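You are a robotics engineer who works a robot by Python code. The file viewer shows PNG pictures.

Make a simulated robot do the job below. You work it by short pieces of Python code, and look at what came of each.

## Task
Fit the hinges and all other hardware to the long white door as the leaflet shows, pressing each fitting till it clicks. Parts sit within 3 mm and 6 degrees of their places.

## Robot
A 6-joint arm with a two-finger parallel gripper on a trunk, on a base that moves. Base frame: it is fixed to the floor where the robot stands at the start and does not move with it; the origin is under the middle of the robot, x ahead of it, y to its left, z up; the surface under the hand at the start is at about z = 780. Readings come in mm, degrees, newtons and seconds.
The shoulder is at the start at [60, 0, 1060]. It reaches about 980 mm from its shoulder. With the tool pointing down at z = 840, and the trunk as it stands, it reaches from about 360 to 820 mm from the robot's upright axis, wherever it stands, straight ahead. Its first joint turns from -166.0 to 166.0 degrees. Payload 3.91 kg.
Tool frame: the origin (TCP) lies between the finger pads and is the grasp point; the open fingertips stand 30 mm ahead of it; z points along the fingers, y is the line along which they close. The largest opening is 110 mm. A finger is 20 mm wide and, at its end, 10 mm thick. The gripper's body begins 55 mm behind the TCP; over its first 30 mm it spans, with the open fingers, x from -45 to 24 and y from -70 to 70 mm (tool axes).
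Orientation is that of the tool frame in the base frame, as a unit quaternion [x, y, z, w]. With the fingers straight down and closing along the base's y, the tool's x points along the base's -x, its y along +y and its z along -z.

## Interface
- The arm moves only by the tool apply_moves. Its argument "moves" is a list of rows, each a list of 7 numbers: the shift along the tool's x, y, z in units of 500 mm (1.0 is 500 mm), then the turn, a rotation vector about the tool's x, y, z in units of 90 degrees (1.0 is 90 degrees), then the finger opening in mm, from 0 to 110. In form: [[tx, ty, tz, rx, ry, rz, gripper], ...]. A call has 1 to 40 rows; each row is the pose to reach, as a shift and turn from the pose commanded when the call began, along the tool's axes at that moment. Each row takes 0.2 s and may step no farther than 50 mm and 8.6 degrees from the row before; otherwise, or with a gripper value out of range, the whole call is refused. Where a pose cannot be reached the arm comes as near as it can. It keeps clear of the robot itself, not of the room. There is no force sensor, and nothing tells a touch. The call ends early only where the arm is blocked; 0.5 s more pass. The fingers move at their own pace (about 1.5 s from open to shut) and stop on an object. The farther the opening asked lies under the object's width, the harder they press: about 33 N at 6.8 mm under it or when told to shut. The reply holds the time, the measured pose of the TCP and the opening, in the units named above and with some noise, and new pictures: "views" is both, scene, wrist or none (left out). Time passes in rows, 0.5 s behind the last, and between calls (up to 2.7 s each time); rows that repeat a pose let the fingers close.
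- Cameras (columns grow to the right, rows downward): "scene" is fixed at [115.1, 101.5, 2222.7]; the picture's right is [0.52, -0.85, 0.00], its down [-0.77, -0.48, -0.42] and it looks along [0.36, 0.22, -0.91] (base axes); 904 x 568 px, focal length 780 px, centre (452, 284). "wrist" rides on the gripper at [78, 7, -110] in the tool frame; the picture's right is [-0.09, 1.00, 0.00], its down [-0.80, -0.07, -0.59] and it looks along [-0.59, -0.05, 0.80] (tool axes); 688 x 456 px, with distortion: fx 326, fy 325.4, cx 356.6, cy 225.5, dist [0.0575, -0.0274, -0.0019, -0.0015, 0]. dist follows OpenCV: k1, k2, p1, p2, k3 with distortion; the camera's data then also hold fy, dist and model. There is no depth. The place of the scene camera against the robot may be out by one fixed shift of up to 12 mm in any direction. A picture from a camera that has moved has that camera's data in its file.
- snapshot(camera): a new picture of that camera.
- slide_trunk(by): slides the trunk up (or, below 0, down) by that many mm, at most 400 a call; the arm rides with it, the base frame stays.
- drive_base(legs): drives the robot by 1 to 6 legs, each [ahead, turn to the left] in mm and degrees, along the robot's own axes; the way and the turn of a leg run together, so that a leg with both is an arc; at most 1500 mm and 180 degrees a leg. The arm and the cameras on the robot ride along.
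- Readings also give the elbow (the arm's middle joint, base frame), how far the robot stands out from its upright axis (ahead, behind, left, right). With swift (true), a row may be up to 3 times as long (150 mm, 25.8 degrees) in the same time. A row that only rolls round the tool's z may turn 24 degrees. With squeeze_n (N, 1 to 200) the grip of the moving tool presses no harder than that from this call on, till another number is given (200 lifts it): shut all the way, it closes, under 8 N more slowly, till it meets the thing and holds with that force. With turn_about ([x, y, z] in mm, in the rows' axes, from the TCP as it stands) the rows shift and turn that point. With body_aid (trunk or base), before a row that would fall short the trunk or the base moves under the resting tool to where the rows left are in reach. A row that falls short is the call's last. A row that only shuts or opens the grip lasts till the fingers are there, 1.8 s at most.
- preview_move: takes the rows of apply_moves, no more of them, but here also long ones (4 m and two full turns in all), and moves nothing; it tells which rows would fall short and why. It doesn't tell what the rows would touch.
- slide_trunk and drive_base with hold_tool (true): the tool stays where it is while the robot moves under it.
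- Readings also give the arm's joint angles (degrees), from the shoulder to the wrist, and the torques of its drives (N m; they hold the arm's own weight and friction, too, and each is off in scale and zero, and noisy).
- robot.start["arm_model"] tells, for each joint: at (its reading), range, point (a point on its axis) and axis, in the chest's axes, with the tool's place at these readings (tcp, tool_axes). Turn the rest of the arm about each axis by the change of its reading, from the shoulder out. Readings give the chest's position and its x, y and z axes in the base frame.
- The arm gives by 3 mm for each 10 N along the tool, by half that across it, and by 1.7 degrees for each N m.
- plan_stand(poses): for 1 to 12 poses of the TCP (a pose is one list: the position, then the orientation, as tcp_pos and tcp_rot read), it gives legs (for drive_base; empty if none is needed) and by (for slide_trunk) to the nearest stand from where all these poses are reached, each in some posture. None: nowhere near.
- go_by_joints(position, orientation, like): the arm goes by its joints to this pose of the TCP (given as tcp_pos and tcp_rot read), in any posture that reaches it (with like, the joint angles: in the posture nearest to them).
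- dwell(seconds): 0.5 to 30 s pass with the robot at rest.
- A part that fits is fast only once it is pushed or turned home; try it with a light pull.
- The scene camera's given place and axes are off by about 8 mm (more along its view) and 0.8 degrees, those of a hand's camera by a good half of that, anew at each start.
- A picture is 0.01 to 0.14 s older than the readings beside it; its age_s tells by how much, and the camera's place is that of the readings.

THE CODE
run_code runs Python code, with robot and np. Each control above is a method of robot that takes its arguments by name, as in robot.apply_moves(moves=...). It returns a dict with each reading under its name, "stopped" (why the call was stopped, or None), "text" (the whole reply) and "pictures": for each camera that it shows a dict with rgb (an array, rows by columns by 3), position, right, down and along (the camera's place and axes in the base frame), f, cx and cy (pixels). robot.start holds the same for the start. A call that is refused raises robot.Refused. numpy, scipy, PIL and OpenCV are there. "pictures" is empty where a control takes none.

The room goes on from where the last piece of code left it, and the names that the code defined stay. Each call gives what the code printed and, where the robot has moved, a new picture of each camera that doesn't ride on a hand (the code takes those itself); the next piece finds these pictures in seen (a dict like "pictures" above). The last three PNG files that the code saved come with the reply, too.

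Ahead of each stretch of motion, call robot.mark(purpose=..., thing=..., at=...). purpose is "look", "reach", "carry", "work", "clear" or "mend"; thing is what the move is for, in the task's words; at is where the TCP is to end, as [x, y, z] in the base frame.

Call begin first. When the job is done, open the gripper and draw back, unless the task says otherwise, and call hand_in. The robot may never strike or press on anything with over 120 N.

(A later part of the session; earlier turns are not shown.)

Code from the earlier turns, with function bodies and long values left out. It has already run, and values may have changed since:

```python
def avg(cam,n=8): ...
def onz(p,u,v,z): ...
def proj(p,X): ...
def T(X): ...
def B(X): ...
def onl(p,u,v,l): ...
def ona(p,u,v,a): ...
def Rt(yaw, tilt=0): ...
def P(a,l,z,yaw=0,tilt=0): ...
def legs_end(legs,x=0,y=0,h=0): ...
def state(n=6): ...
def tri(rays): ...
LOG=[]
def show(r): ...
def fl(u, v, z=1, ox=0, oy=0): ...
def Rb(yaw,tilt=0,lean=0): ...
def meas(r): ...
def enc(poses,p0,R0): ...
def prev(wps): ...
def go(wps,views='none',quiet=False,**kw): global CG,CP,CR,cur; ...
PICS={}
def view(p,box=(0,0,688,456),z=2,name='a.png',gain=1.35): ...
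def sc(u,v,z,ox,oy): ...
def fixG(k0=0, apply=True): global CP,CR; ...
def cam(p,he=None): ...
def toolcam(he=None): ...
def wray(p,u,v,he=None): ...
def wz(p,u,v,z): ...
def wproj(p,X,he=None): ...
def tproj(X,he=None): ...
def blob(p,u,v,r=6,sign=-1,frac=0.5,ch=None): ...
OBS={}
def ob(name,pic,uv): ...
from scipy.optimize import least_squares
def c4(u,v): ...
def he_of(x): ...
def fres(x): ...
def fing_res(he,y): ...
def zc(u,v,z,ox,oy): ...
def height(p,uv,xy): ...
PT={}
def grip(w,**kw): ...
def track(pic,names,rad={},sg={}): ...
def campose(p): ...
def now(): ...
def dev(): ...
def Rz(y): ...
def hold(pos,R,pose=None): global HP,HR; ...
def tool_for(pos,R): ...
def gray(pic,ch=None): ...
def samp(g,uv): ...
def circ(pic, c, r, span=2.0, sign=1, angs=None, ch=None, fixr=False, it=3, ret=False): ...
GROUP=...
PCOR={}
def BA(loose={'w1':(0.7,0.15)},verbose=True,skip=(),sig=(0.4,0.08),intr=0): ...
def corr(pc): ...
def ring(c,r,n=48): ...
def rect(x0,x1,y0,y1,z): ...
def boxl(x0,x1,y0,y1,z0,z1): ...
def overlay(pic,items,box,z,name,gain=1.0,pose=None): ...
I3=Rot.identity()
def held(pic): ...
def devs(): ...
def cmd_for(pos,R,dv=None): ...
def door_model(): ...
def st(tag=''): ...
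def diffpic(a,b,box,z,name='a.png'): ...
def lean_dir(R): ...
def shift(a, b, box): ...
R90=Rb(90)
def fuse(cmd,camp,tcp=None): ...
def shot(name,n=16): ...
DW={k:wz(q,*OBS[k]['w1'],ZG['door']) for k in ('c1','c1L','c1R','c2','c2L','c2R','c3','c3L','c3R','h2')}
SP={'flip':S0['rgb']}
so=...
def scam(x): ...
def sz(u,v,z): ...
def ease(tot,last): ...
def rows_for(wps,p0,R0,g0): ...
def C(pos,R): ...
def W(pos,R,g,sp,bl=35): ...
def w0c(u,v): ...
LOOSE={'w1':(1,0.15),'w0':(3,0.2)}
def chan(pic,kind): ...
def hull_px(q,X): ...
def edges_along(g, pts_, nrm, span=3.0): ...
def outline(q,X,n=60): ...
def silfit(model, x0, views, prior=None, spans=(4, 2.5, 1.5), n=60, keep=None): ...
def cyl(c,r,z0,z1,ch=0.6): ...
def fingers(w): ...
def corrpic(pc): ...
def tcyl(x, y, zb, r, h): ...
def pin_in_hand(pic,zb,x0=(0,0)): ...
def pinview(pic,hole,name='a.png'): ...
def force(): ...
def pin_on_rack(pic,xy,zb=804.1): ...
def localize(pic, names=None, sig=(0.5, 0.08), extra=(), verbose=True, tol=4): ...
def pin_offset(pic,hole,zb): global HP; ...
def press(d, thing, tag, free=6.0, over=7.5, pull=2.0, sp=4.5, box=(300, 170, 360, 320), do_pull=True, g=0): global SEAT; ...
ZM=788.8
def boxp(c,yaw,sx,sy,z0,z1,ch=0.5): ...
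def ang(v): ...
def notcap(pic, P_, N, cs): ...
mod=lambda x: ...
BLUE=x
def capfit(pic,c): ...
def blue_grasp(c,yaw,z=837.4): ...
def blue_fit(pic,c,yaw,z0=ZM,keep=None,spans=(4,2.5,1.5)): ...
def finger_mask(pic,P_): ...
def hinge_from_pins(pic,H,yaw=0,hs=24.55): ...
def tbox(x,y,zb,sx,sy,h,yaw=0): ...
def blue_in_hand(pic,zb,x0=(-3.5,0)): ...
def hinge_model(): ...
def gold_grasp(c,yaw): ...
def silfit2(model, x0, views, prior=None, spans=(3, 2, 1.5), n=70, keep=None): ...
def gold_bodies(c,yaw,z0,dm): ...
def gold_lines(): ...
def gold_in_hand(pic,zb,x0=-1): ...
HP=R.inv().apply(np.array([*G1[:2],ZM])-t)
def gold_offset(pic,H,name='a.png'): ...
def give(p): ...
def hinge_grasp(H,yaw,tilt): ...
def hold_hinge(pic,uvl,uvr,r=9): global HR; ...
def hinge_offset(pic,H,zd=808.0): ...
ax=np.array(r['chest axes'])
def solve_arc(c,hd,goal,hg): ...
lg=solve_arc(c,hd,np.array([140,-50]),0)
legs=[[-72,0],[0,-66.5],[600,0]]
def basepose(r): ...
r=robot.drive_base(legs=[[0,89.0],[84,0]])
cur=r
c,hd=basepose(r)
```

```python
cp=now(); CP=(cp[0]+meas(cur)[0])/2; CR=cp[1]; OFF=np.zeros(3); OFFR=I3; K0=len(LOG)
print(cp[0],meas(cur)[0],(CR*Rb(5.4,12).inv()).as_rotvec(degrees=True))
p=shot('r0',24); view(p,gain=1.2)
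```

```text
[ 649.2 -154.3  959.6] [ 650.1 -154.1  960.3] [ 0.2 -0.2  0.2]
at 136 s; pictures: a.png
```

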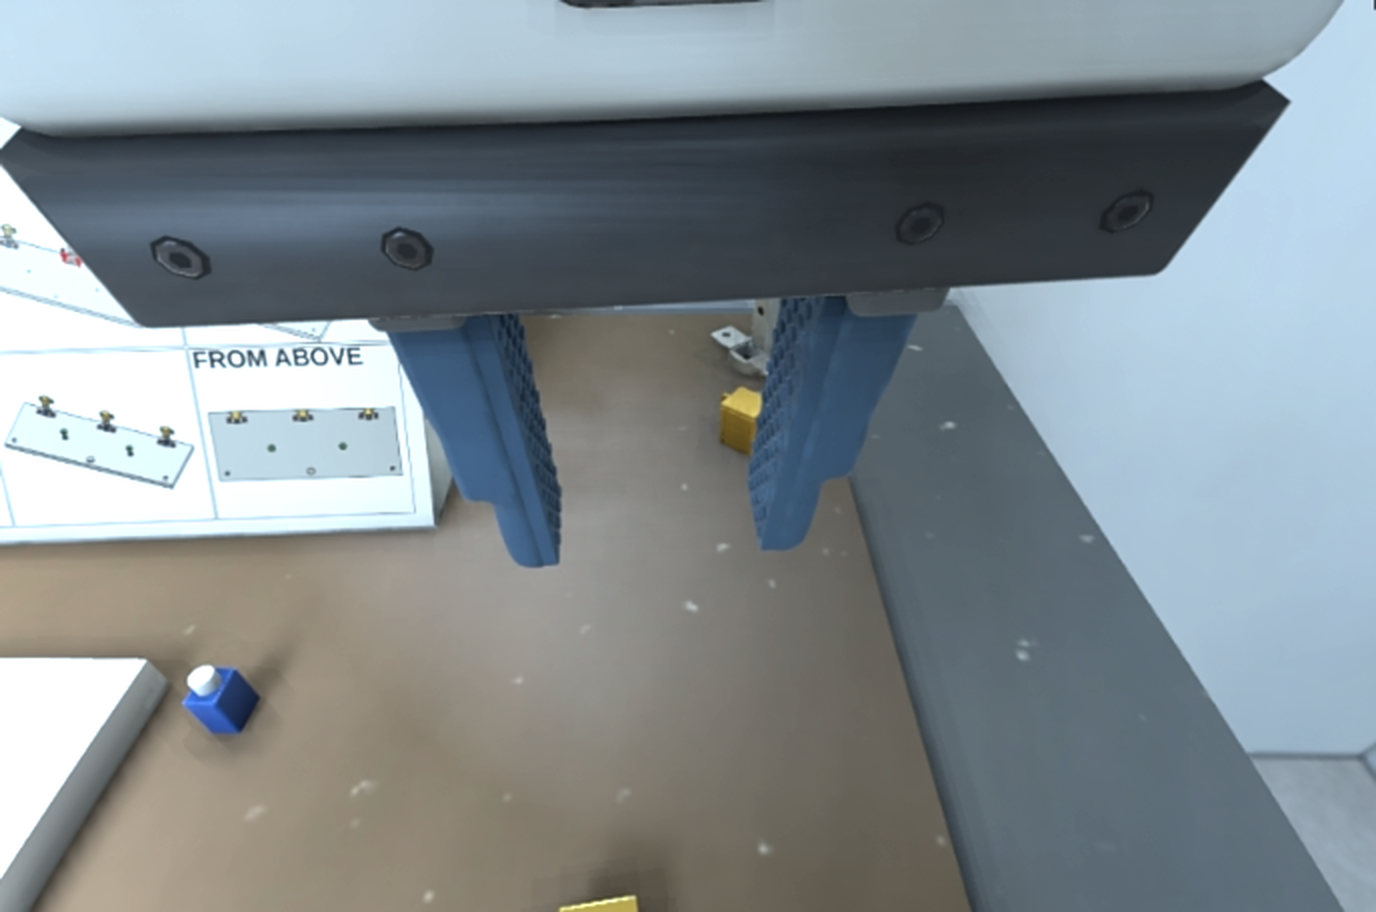

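```python
cl=sz(*blob(SP,*sc(623,113,4,520,220),3),801.8); cr=sz(*blob(SP,*sc(670,193,4,520,220),3),801.8); HC=(cl+cr)/2; yC=ang(cl-cr)-90; print(cl,cr,HC,yC,np.linalg.norm(cl-cr))
def hinge_grasp2(H,yaw,tilt):
    R=Rb(yaw+90,tilt); cross=np.array([H[0],H[1],845.])+Rz(yaw).apply([15,0,0]); return cross-R.apply([0,0,12]),R
g,Rg=hinge_grasp2(HC,yC,20); pre=g-Rg.apply([0,0,80]); print(g,pre)
robot.mark(purpose='reach',thing='hinge',at=list(B(g)))
wps=[W(pre,Rg,44,35)]; prev(wps+[W(g,Rg,44,20)]); go(wps)
p=shot('hC1',24); view(p,gain=1.2)
```

```text
[ 952.7 -190.6  801.8] [ 912.5 -218.2  801.8] [ 932.6 -204.4  801.8] -55.47206538855478 48.76213120316899
[ 937.8 -219.1  856.3] [ 915.2 -234.6  931.5]
15 every row is in reach
cmd [ 915.2 -234.6  931.5] dev [1.61, 1.07, 0.05] rot [-0.05, -0.08, 0.33] w 44.2 j [19.3, 53.6, 0.0, 64.6, 20.1, 50.7, -62.5] t 138.3
at 138 s; pictures: scene, a.png
```

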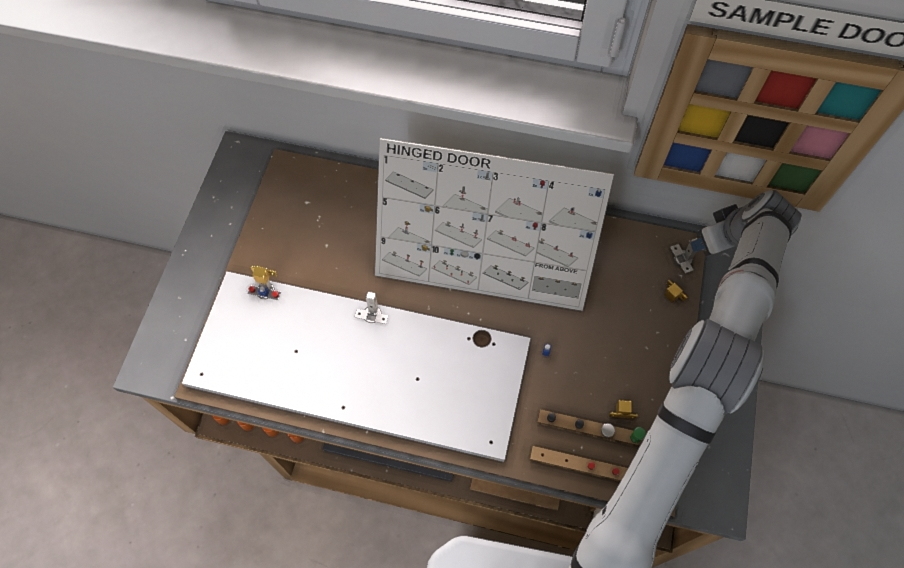

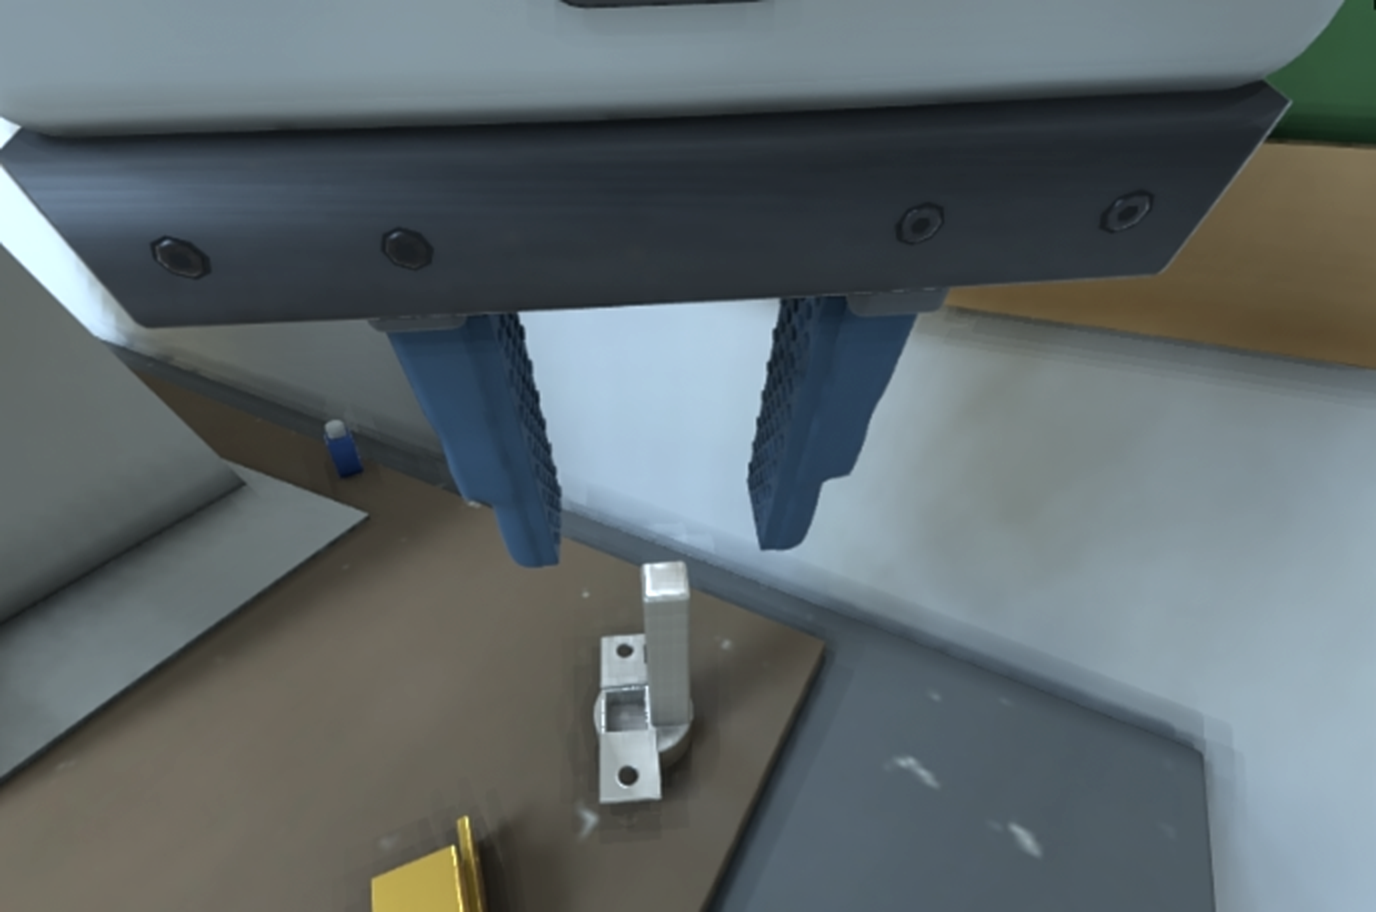

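```python
p=PICS['hC1']; print(p['camp'][0]-CP,p['tcp']-CP,(p['camp'][1]*CR.inv()).as_rotvec(degrees=True))
n=wz('hC1',*blob('hC1',314,388,8),801.8); f=wz('hC1',*blob('hC1',312,325.3,6),801.8); HC=(n+f)/2; yC=ang(f-n)-90; print(n,f,HC,yC,np.linalg.norm(f-n))
print('blue',wz('hC1',175,236,ZM),'plate corner',wz('hC1',184.3,258,792),'wedge',wz('hC1',122,242,792),wz('hC1',0,313,792),'table corner',wz('hC1',600,375,780),wz('hC1',52,170,780),'mat',wz('hC1',412,320,789))
view('hC1',(145,195,205,265),14,'a.png',1.5)
```

```text
[2.3 0.1 0.3] [1.6 1.1 0. ] [ 0. -0.  0.]
[ 916.  -218.9  801.8] [ 956.7 -191.1  801.8] [ 936.4 -205.   801.8] -55.58845179337956 49.26153333461654
blue [996.9  24.3 788.8] plate corner [972.2 -23.1 792. ] wedge [958.9  62.  792. ] [847.1  54.9 792. ] table corner [1035.3 -380.3  780. ] [1037.6  396.6  780. ] mat [1009.6 -253.3  789. ]
at 138 s; pictures: a.png
```

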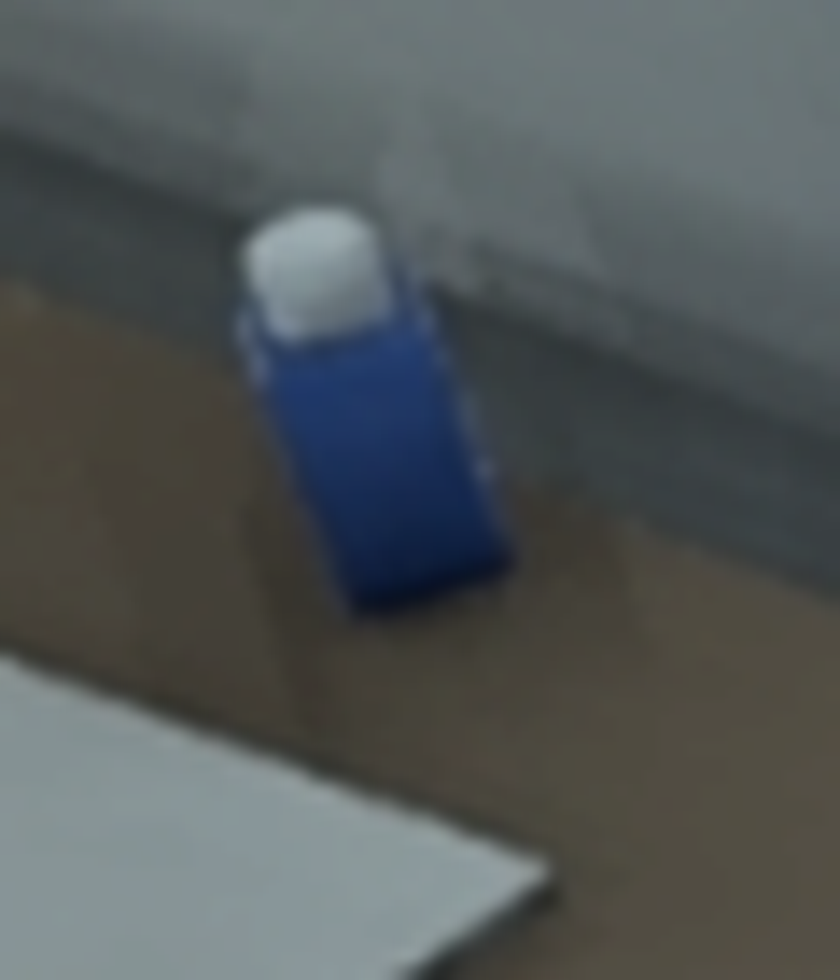

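```python
OFF=np.array([1.5,0.5,0.0])
p['meas']=fuse(p['cmd'],p['camp'],p['tcp'])
ob('C_n','hC1',blob('hC1',314,388,8)); ob('C_f','hC1',blob('hC1',312,325.3,6))
n=wz('hC1',*OBS['C_n']['hC1'],801.8); f=wz('hC1',*OBS['C_f']['hC1'],801.8); HC=(n+f)/2; yC=ang(f-n)-90
g,Rg=hinge_grasp2(HC,yC,20)
go([W(g-Rg.apply([0,0,14]),Rg,30,22,6),W(g,Rg,30,10)],quiet=True)
shot('hC2',16)
grip(0); p=shot('hC3',24); view(p,gain=1.2)
print(give(PICS['hC2']),give(p))
```

```text
cmd [ 940.9 -219.9  856.3] dev [1.05, -0.42, 3.12] rot [-0.17, 0.04, 0.29] w 13.5 j [17.6, 62.6, 0.0, 58.6, 20.6, 47.4, -62.0] t 141.5
[-0.2  0.   1.8] [-0.8 -0.2  1.9]
at 142 s; pictures: scene, a.png
```

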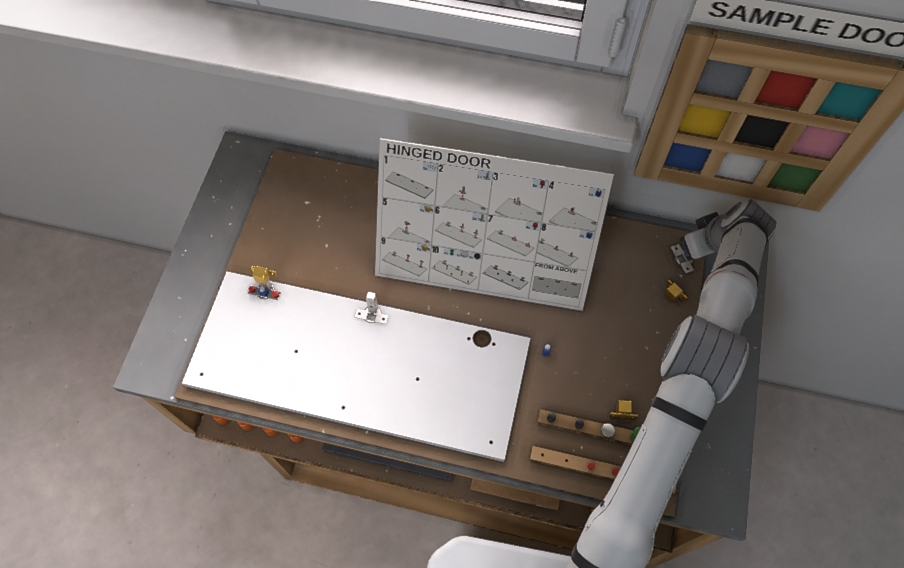

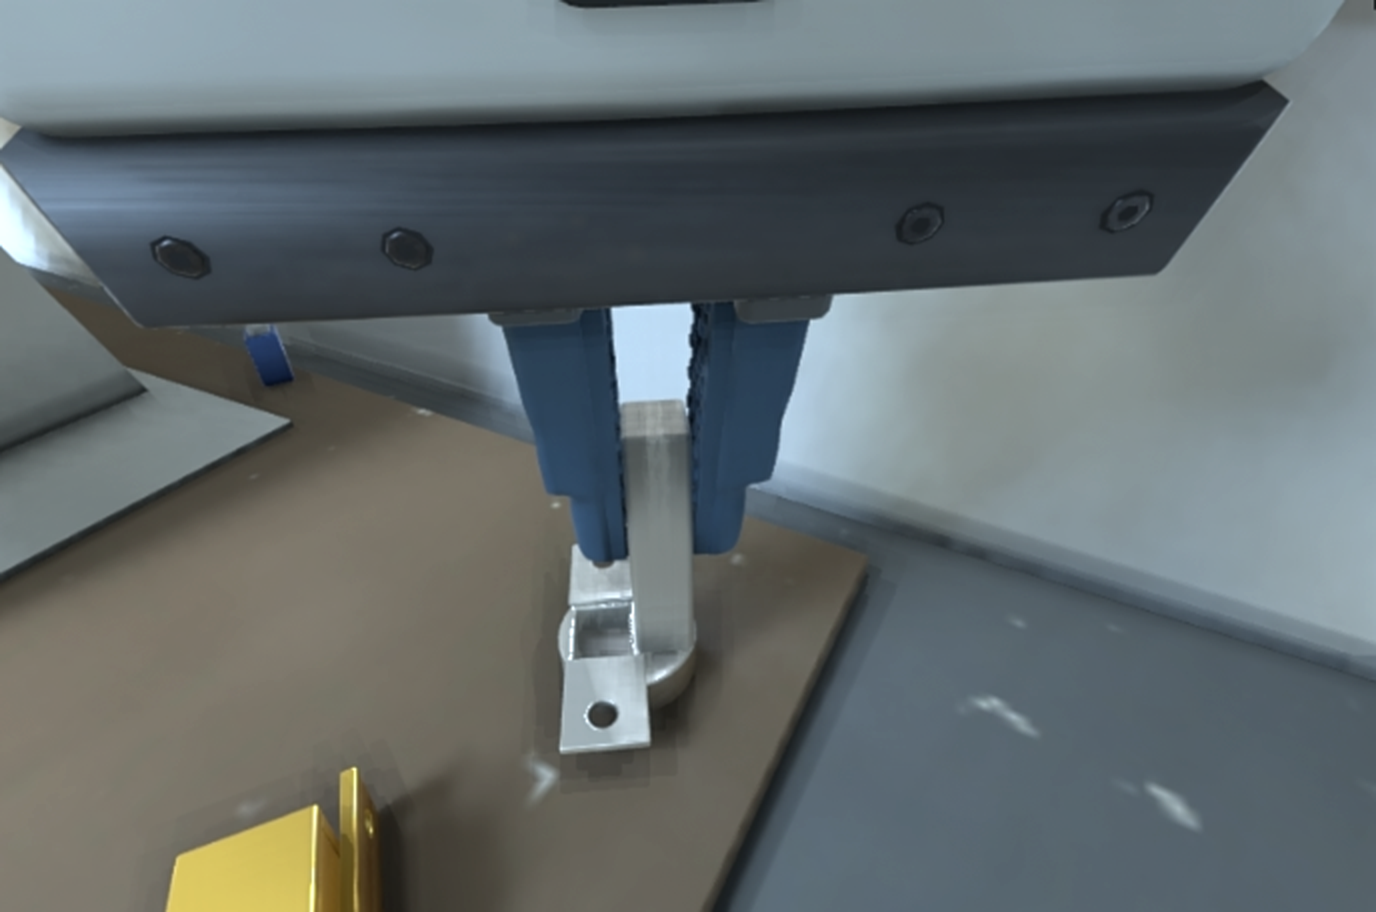

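```python
OFF=np.array([1.1,0.4,0.9])
for k in ('hC1','hC2','hC3'): q=PICS[k]; q['meas']=fuse(q['cmd'],q['camp'],q['tcp'])
for k,(a_,b_,r,gq) in {'sp21':((292.5,297),(277.7,252.3),4,'mat'),'sp22':((363,322),(368.5,279.5),6,'mat'),'sp23':((467.3,347.5),(508.5,310.5),6,'tab'),'sp24':((173.3,283.5),(127,238),4,'mat'),'sp25':((294,410),(271,388),14,'mat')}.items():
    ob(k,'hC1',blob('hC1',*a_,r,1)); ob(k,'hC3',blob('hC3',*b_,r,1)); ob(k,'hC2',blob('hC2',*b_,r,1)); GROUP[gq].append(k)
ob('C_n','hC2',blob('hC2',301,357,10)); GROUP['fl'].append('C_n')
LOOSE.update({'hC1':(0.7,0.1),'hC2':(0.7,0.1),'hC3':(0.7,0.1)})
BA(sig=(0.5,0.08),loose=LOOSE,verbose=False); print({k:np.round(PCOR[k],2).tolist() for k in ('hC1','hC2','hC3')},PT['C_n'])
for k in ('hC1','hC2','hC3'): corrpic(k)
n=wz('hC3_',*blob('hC3',301,357,10),801.8); t,R=PICS['hC3_']['meas']; yt=ang(R.apply([0,-1,0])); print(n,t,yt,yC)
hold(n+Rz(yt).apply([0,24.45,0])+[0,0,1],Rz(yt),PICS['hC3_']['meas']); print(HP)
overlay('hC3_',[(hinge_model(),*held('hC3_'),(255,0,0))],(265,180,365,385),6,'a.png',gain=0.9)
H3=np.array([663.5,149.9,810.]); ph,Rh=tool_for(H3+[0,0,42],I3)
wps=[(CP+[-2,-2,40],CR,0,14,16),W((730,-70,925),Rb(62,20),0,42,40),W(ph+[0,-12,16],Rh,0,35,12),W(ph,Rh,0,16)]
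prev(wps+[W(ph-[0,0,48],Rh,0,16)])
```

```text
he [1.23, -1.95, 6.01, -0.07, 0.44, -0.4, -0.54, 0.85, -0.8] sd [0.41, 0.29, 0.91, 0.08, 0.1, 0.09] cost 66.7 163 {'door': np.float64(807.7), 'fl': np.float64(801.8), 'mat': np.float64(788.5), 'tab': np.float64(779.3)} intr [0.0, 0.0, 0.0]
{'hC1': [-0.38, 0.39, -0.42, 0.01, 0.04, 0.03], 'hC2': [0.3, -0.25, 0.13, 0.02, -0.04, -0.03], 'hC3': [0.07, -0.13, 0.45, -0.03, 0.01, 0.01]} [ 916.4 -218.2  801.8]
[ 916.3 -219.   801.8] [ 941.9 -219.7  858. ] -55.46884816385503 -55.58845179337941
[15.3 15.1 53.2]
22 every row is in reach
at 142 s; pictures: scene, a.png
```

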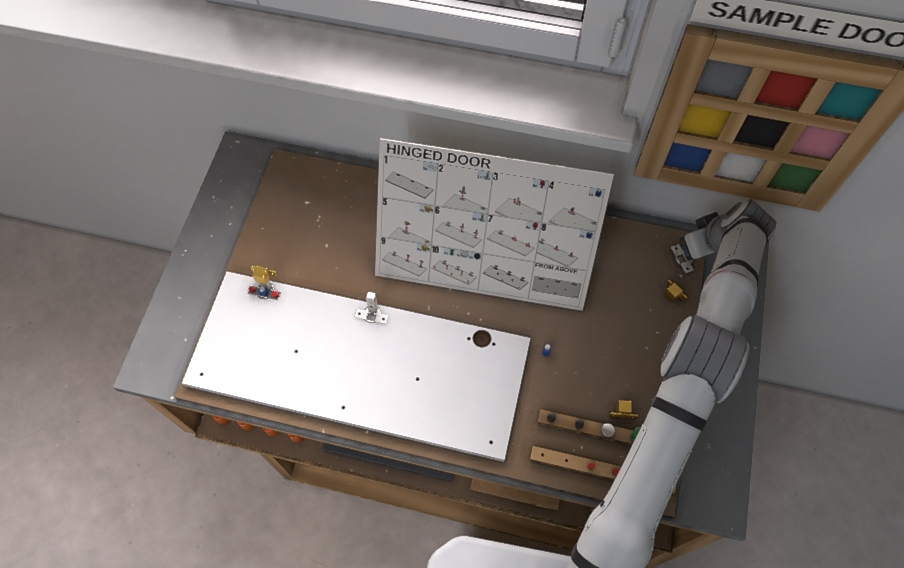

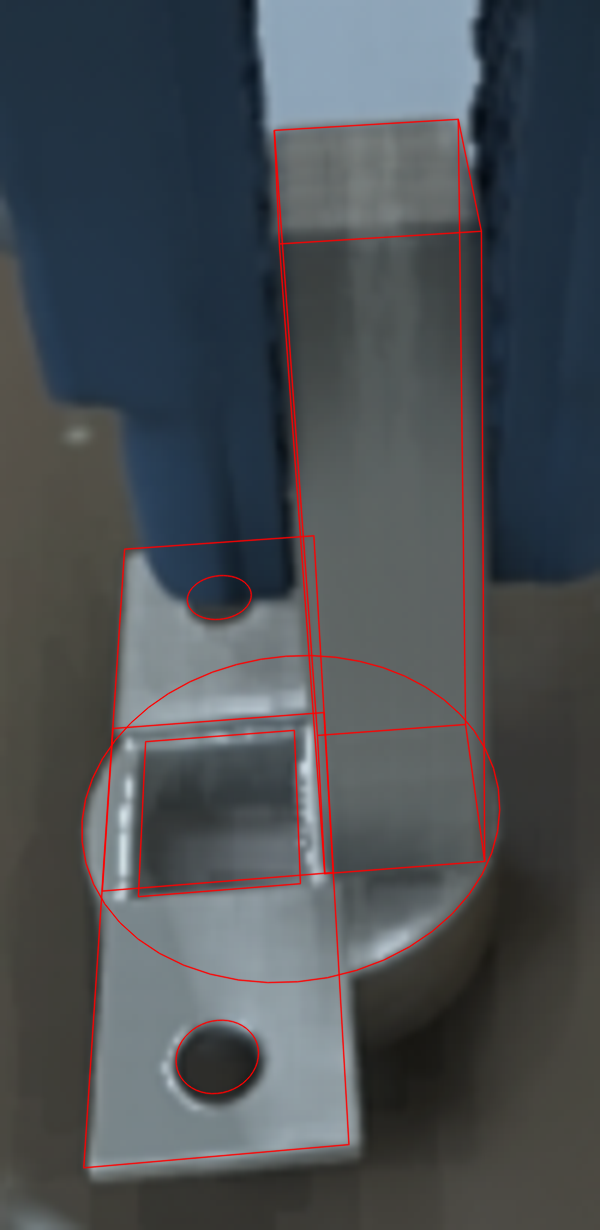

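```python
robot.mark(purpose='carry',thing='hinge',at=list(B(ph-[0,0,42])))
go(wps)
p=shot('cC1',24); view(p,gain=1.0); print(give(p))
```

```text
cmd [677.5 145.8 906.3] dev [-0.25, 0.42, 1.59] rot [0.05, -0.09, -0.11] w 13.5 j [-15.2, 33.2, 0.0, 109.8, 33.8, 35.5, -99.4] t 145.7
[-1.2  0.5  0.4]
at 146 s; pictures: scene, a.png
```

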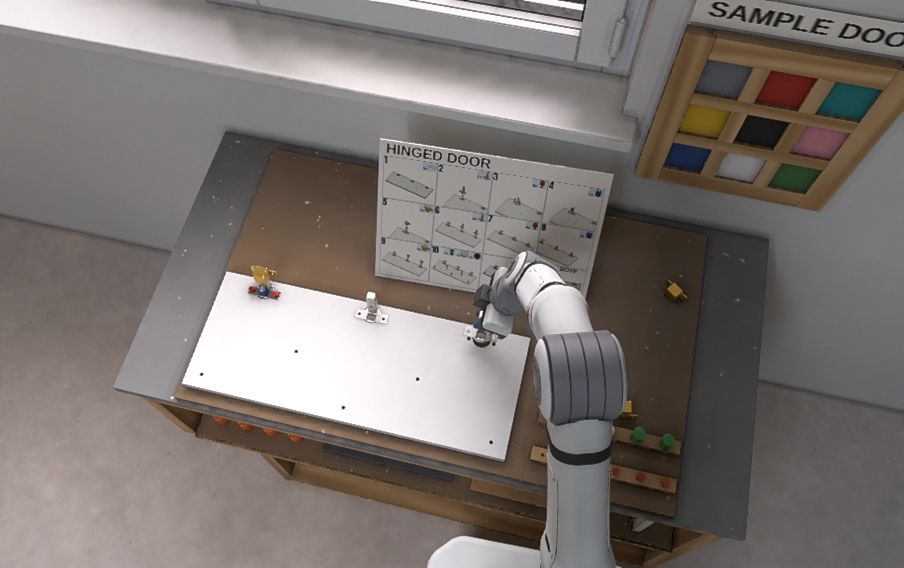

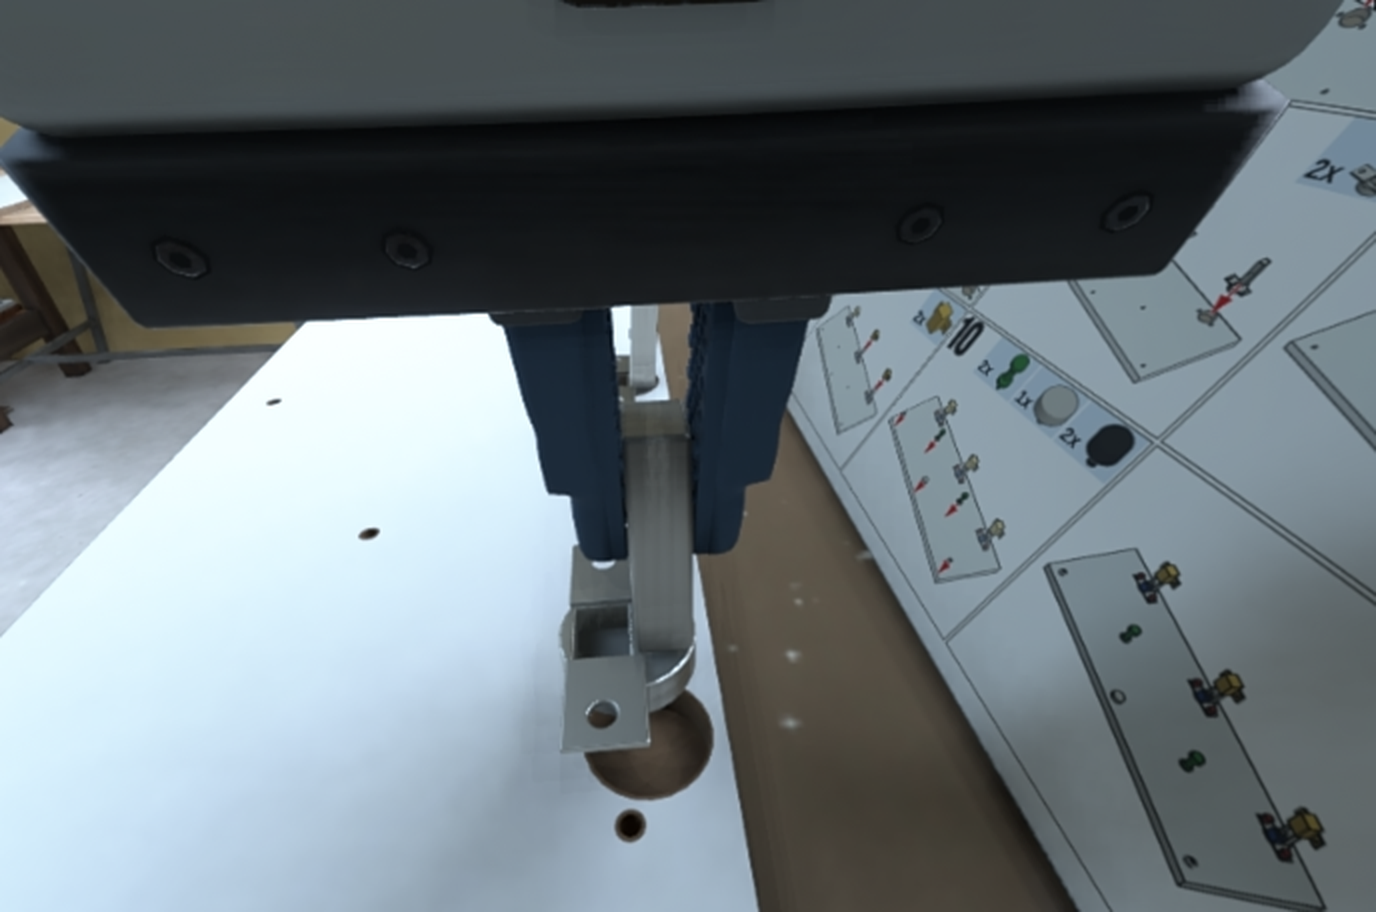

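```python
r_=circ('cC1',wz('cC1',315,412.7,808),3.9,2); c_=circ('cC1',r_[0]+[6,24.5,0],18.35,2.5,angs=np.arange(215,375,4)); print(r_,c_)
h2_=circ('cC1',wz('cC1',184.5,266.7,808),3.6,2); h4_=circ('cC1',wz('cC1',136.7,200.7,808),3.6,3); print(h2_,h4_)
DM={k:sz(*so[k],808) for k in so}; print(DM['c3'],DM['h2'],DM['h4'],DW['c3R'])
xb,e=blue_fit('r0',BLUE[3:5]+[3,0],BLUE[5]); print('blue B',xb,e,BLUE[3:6])
hp,hR=held('cC1'); print(hp,hR.as_rotvec(degrees=True))
# door's far edge for its direction
E=[]
g_=gray('cC1')
for v in range(290,452,12):
    u0=349+(v-280)*(379-349)/(455-280); e_,w_=edges_along(g_,np.array([[u0,v]],float),np.array([[1.,0]]),4); E.append(wz('cC1',*e_[0],808))
E=np.array(E); k_=np.polyfit(E[:,1],E[:,0],1); print('edge yaw',-np.degrees(np.arctan(k_[0])),np.polyval(k_,150))
```

```text
(array([666.6, 124. , 808. ]), np.float64(3.947075864762344), 0.022489720292348775) (array([672.6, 148.4, 808. ]), np.float64(18.48801439665336), 0.04146367690194609)
(array([565.4, 248.2, 808. ]), np.float64(3.6282994250075857), 0.07842380840201245) (array([480.3, 368.6, 808. ]), np.float64(3.3014968939695453), 0.09063263149173872)
[669.2 149.9 808. ] [562.  250.1 808. ] [477.2 370.2 808. ] [662.9 125.9 807.9]
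blue B [680.2  23.3  88.4] 0.12284411254990502 [679.2  22.2  85. ]
[663.  150.1 852.1] [-0.   0.  -0.1]
edge yaw -0.08075655214954376 695.0263505611413
at 146 s; pictures: none, as the robot has not moved
```

```python
def door_check():
    s_=avg('scene',6); q={'flip':s_['rgb']}
    print({k:np.round(blob(q,*so[k],4)-so[k],2).tolist() for k in ('h1','h3','h4')}); return s_
door_check()
SH=np.array([3.3,-1.5,0])
H3=np.array([666.6,148.4,810.]); d=H3-hp
go([(CP+[d[0],d[1],-12],CR,0,10,4),(CP+[d[0],d[1],d[2]+17],CR,0,8)],quiet=True)
p=shot('cC2',16); print(give(p),held('cC2')[0])
overlay('cC2',[(hinge_model()[:5],*held('cC2'),(255,0,0)),(door_model(),H3-[0,0,2],I3,(0,255,0))],(265,270,365,410),8,'a.png')
print(circ('cC2',[666.6,124,808],3.9,2,angs=np.arange(200,341,5),fixr=True),circ('cC2',h2_[0],3.6,2))
```

```text
{'h1': [-0.02, -0.02], 'h3': [-0.01, -0.03], 'h4': [-0.05, -0.03]}
[-1.4 -0.5  0.8] [666.4 148.  827.2]
(array([665.8, 124.7, 808. ]), 3.9, 0.018112431929659695) (array([564.2, 249.3, 808. ]), np.float64(3.6815111642482528), 0.04954500401485744)
at 147 s; pictures: scene, a.png
```

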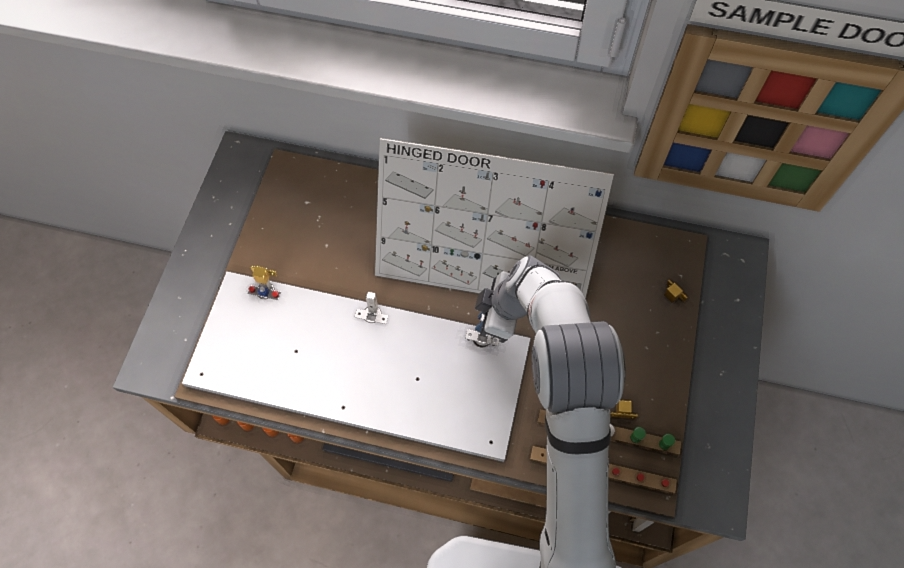

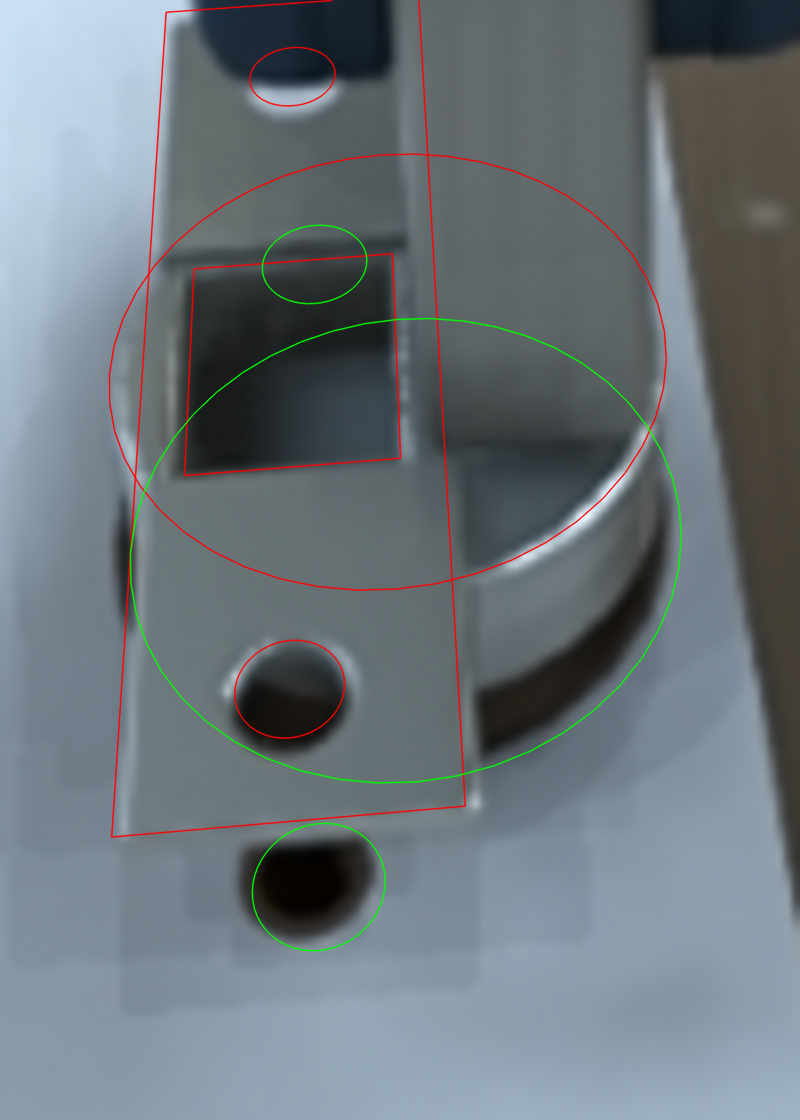

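```python
tq0=force(); b=CP+[-0.8,0.9,0]; SEAT=b+[0,0,-17.2]
robot.mark(purpose='work',thing='hinge',at=list(B(SEAT+OFF)))
go([(b+[0,0,-3],CR,0,4,1),(SEAT,CR,0,5,1),(SEAT+lean_dir(CR)*5,CR,0,4)],quiet=True)
p=shot('cC3',16); print(give(p),force()-tq0); view(p,(265,270,365,390),8,gain=1.2)
```

```text
[-1.1 -0.9  4.8] [6.9 3.6]
at 149 s; pictures: scene, a.png
```

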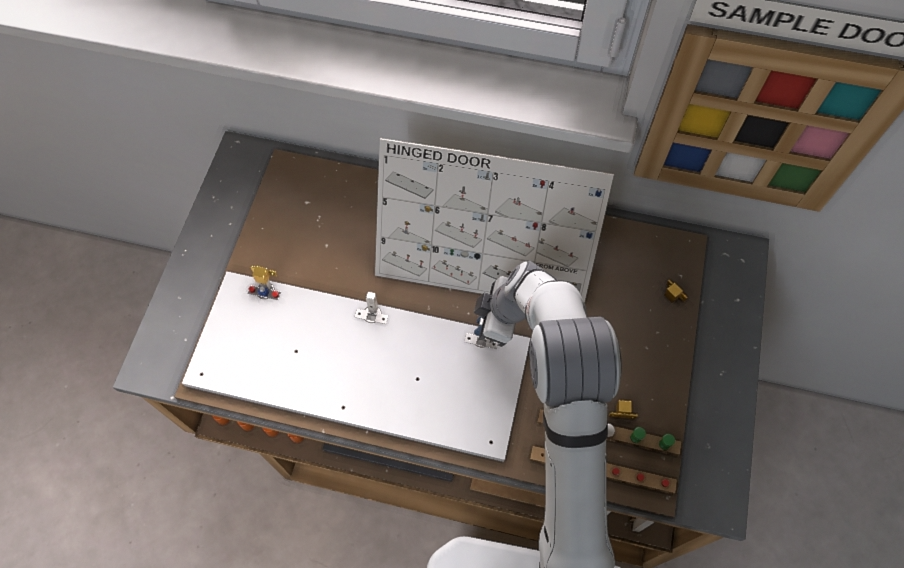

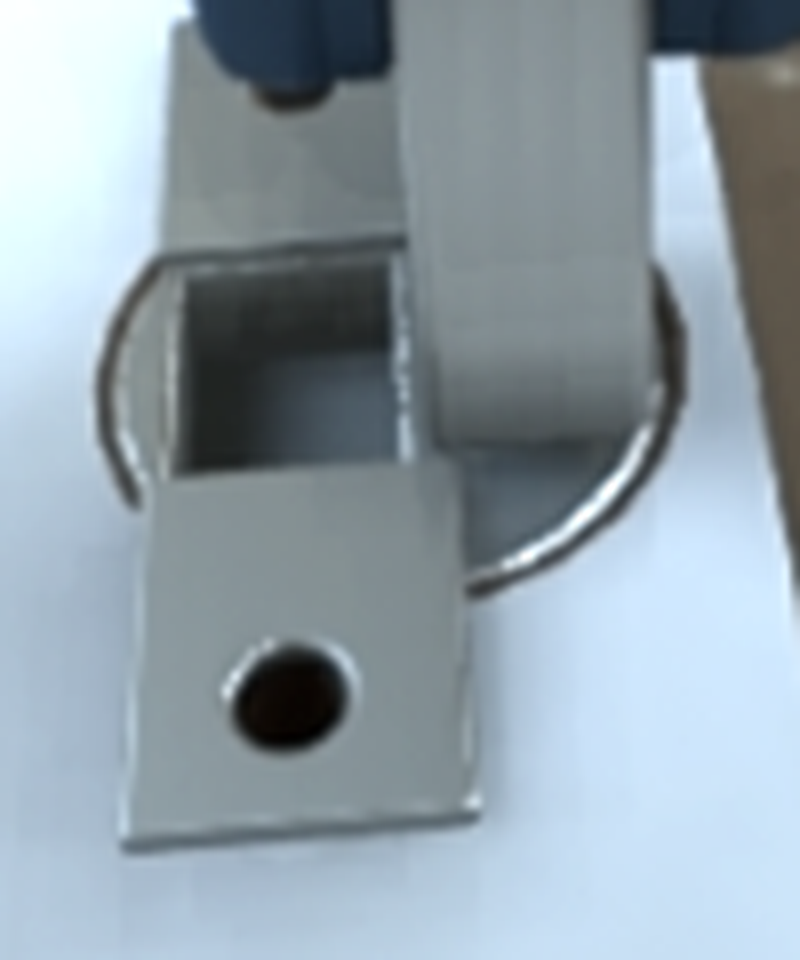

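```python
robot.mark(purpose='clear',thing='hinge',at=list(B(SEAT+OFF+[0,0,120])))
go([(SEAT+[0,0,0.3],CR,0,6)],quiet=True); grip(32,quiet=True)
r=robot.slide_trunk(by=120); cur=r; show(r); CP=CP+[0,0,120]
p=shot('cC4',16); print(give(p),(p['camp'][1]*CR.inv()).as_rotvec(degrees=True),r['trunk travel left (down, up)']); view(p,gain=1.0)
SH=np.array([2.7,-1.0,0])
for l_ in (-94.4,-138.5,-182.5,-226.5): prev([W((540,l_+40,890),R90,24,48),W((481.5,l_,875),R90,24,48,10),W((481.5,l_,837),R90,24,48)])
```

```text
stopped None | tcp [681.1 145.5 984. ] w 32.6 | j [-14.9, 38.2, 0.0, 109.6, 38.0, 31.8, -104.8] | base [137.7 -82.3] 2.8 chest [ 139.8  -83.  1179.9] t 152.2
[-0.7  0.1 -1.3] [-0.1  0.1 -0.2] [-605.0, 5.0]
11 every row is in reach
11 every row is in reach
12 every row is in reach
13 every row is in reach
at 152 s; pictures: scene, a.png
```

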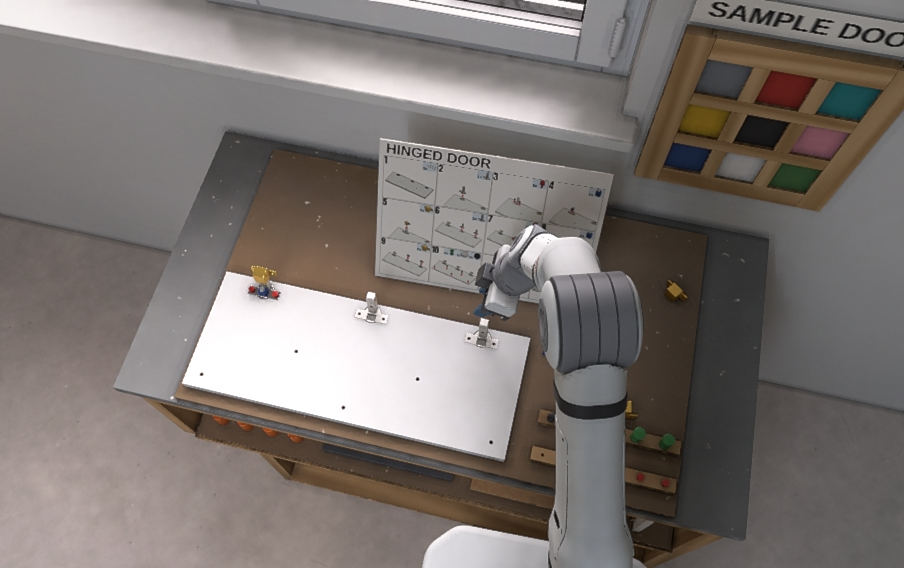

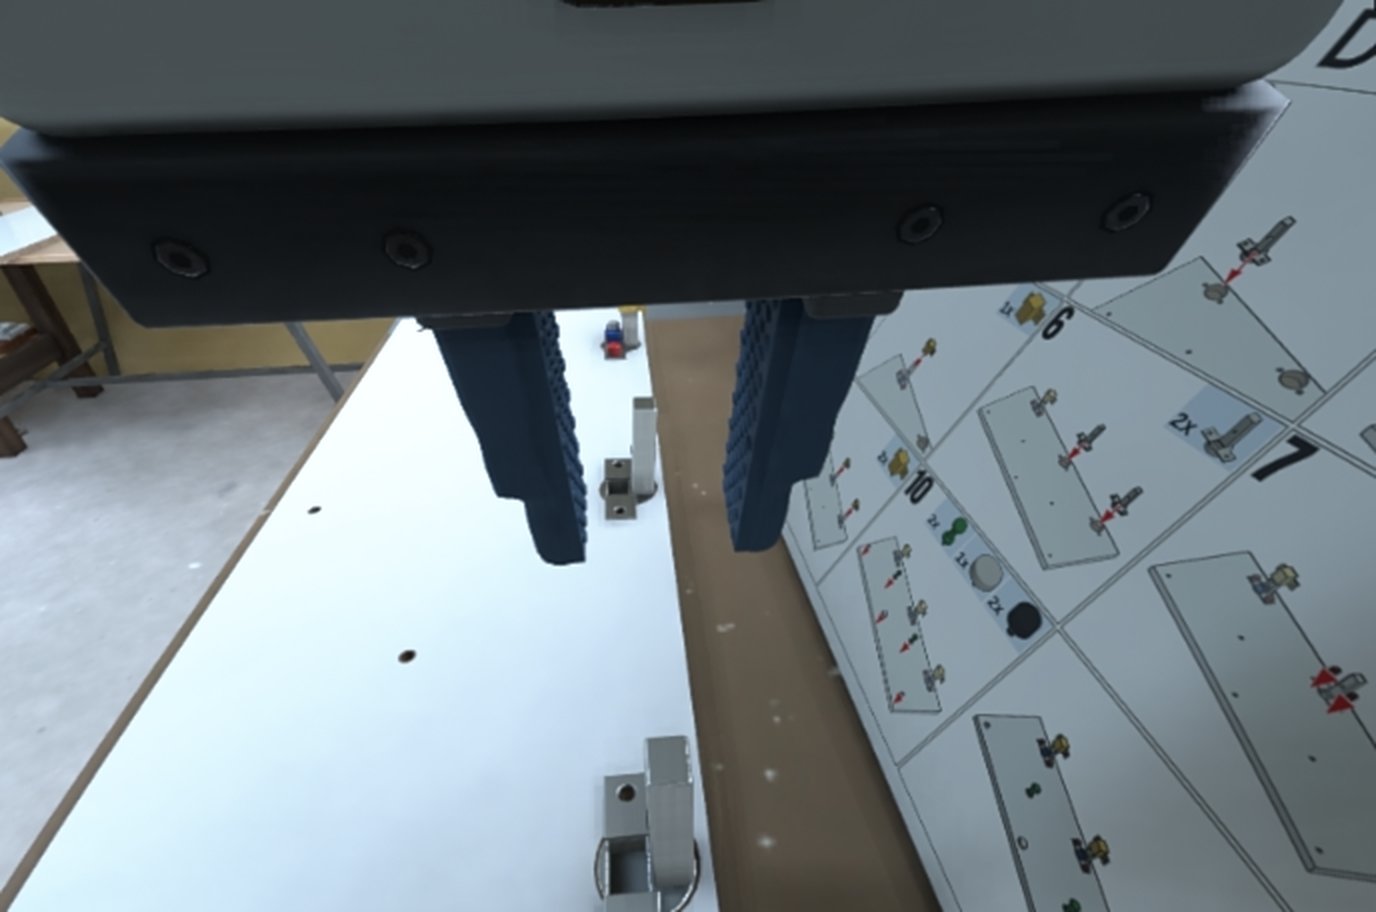

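```python
OFF=np.array([0.1,0.3,0.0])
g=np.array([481.4,-95.3,836.8])
robot.mark(purpose='reach',thing='red pin',at=list(B(g)))
go([W((505,-70,885),R90,26,48,25),W(g+[0,0,22],R90,26,18)])
p=shot('p3a',16); print(give(p)); view(p,gain=1.0)
print(pin_on_rack('p3a',g[:2]),pin_on_rack('p3a',g[:2]-[0,44]))
for k in ('sp16','sp17','sp19','sp20'):
    uv=wproj('p3a',PT[k]+SH)[0]; b=blob('p3a',*uv,8,1); print(k,wz('p3a',*b,788.5)-PT[k])
```

```text
cmd [481.3 -95.6 858.8] dev [34.81, 35.39, 31.1] rot [1.06, 0.49, 0.28] w 26.4 j [0.2, 39.2, 0.0, 141.0, 80.5, 1.0, -168.0] t 154.6
[34.3 35.1 30.8]
(array([479.8, -94.6]), 0.41568126537633354) (array([ 481.9, -139.6]), 0.6175916105732011)
sp16 [-3.7  1.1  0. ]
sp17 [ 7.7  1.3 -0. ]
sp19 [-1.   5.4  0. ]
sp20 [2.8 6.3 0. ]
at 155 s; pictures: scene, a.png
```

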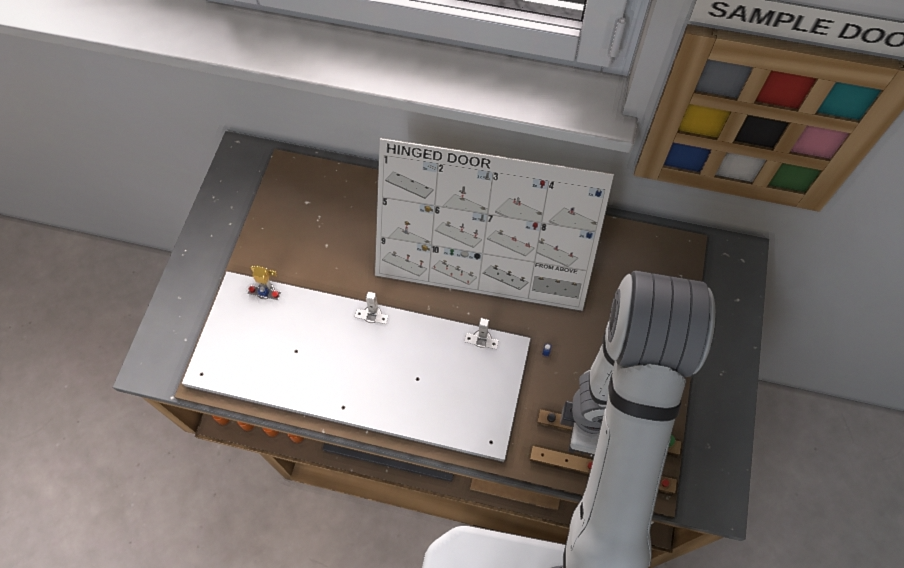

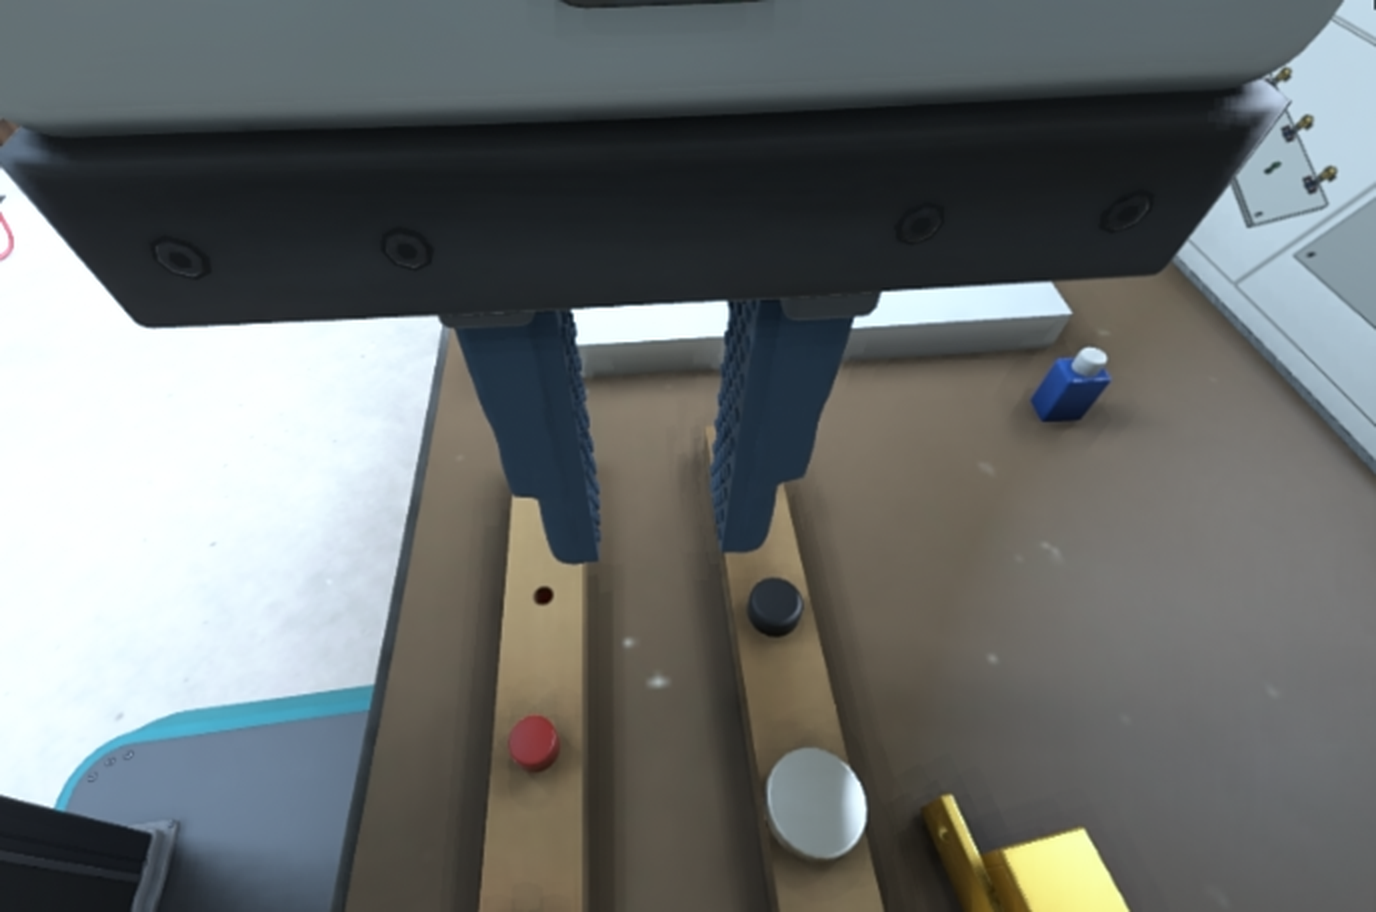

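```python
print(cur['text'][:600])
robot.mark(purpose='mend',thing='red pin',at=list(cur['tcp_pos']))
r=robot.slide_trunk(by=-140,hold_tool=True); cur=r; show(r); print(r['text'][:300])
```

```text
clock: 154.6
tcp_pos: [509.1, 104.0, 889.9]
tcp_rot: [0.811, -0.584, -0.01, -0.002]
gripper_width: 26.4
joint angles: [0.2, 39.2, 0.0, 141.0, 80.5, 1.0, -168.0]
joint torques: [0.27, -17.65, -0.74, -2.79, -0.09, -0.04, 0.31]
elbow: [476.6, 86.2, 1464.4]
out of reach, approached as far as the arm can: row 7 (row 7: joint 6 at its end (1 is at the shoulder); short by 21.0 mm and 1.0 degrees)
joints allow a turn about the tool's z of: [360.0, -40.0]
trunk travel left (down, up): [-605.0, 5.0]
robot x, y, heading: [156.5, -35.2, 21.0]
stands out: [436.0, 260.0, 263.0, 263.0]
chest position: [158.9
stopped None | tcp [516.  -60.3 890. ] w 26.4 | j [0.2, 39.2, 0.0, 141.0, 80.4, 1.0, -167.9] | base [137.7 -82.3] 2.8 chest [ 139.6  -83.1 1179.4] t 155.6
clock: 155.6
tcp_pos: [509.0, 103.9, 890.0]
tcp_rot: [0.811, -0.584, -0.01, -0.002]
gripper_width: 26.4
joint angles: [0.2, 39.2, 0.0, 141.0, 80.4, 1.0, -167.9]
joint torques: [1.02, -17.79, -0.94, -2.41, -0.03, 0.0, 0.25]
elbow: [476.6, 86.2, 1464.4]
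out of reach, approached as far as the arm can:
at 156 s; pictures: scene
```

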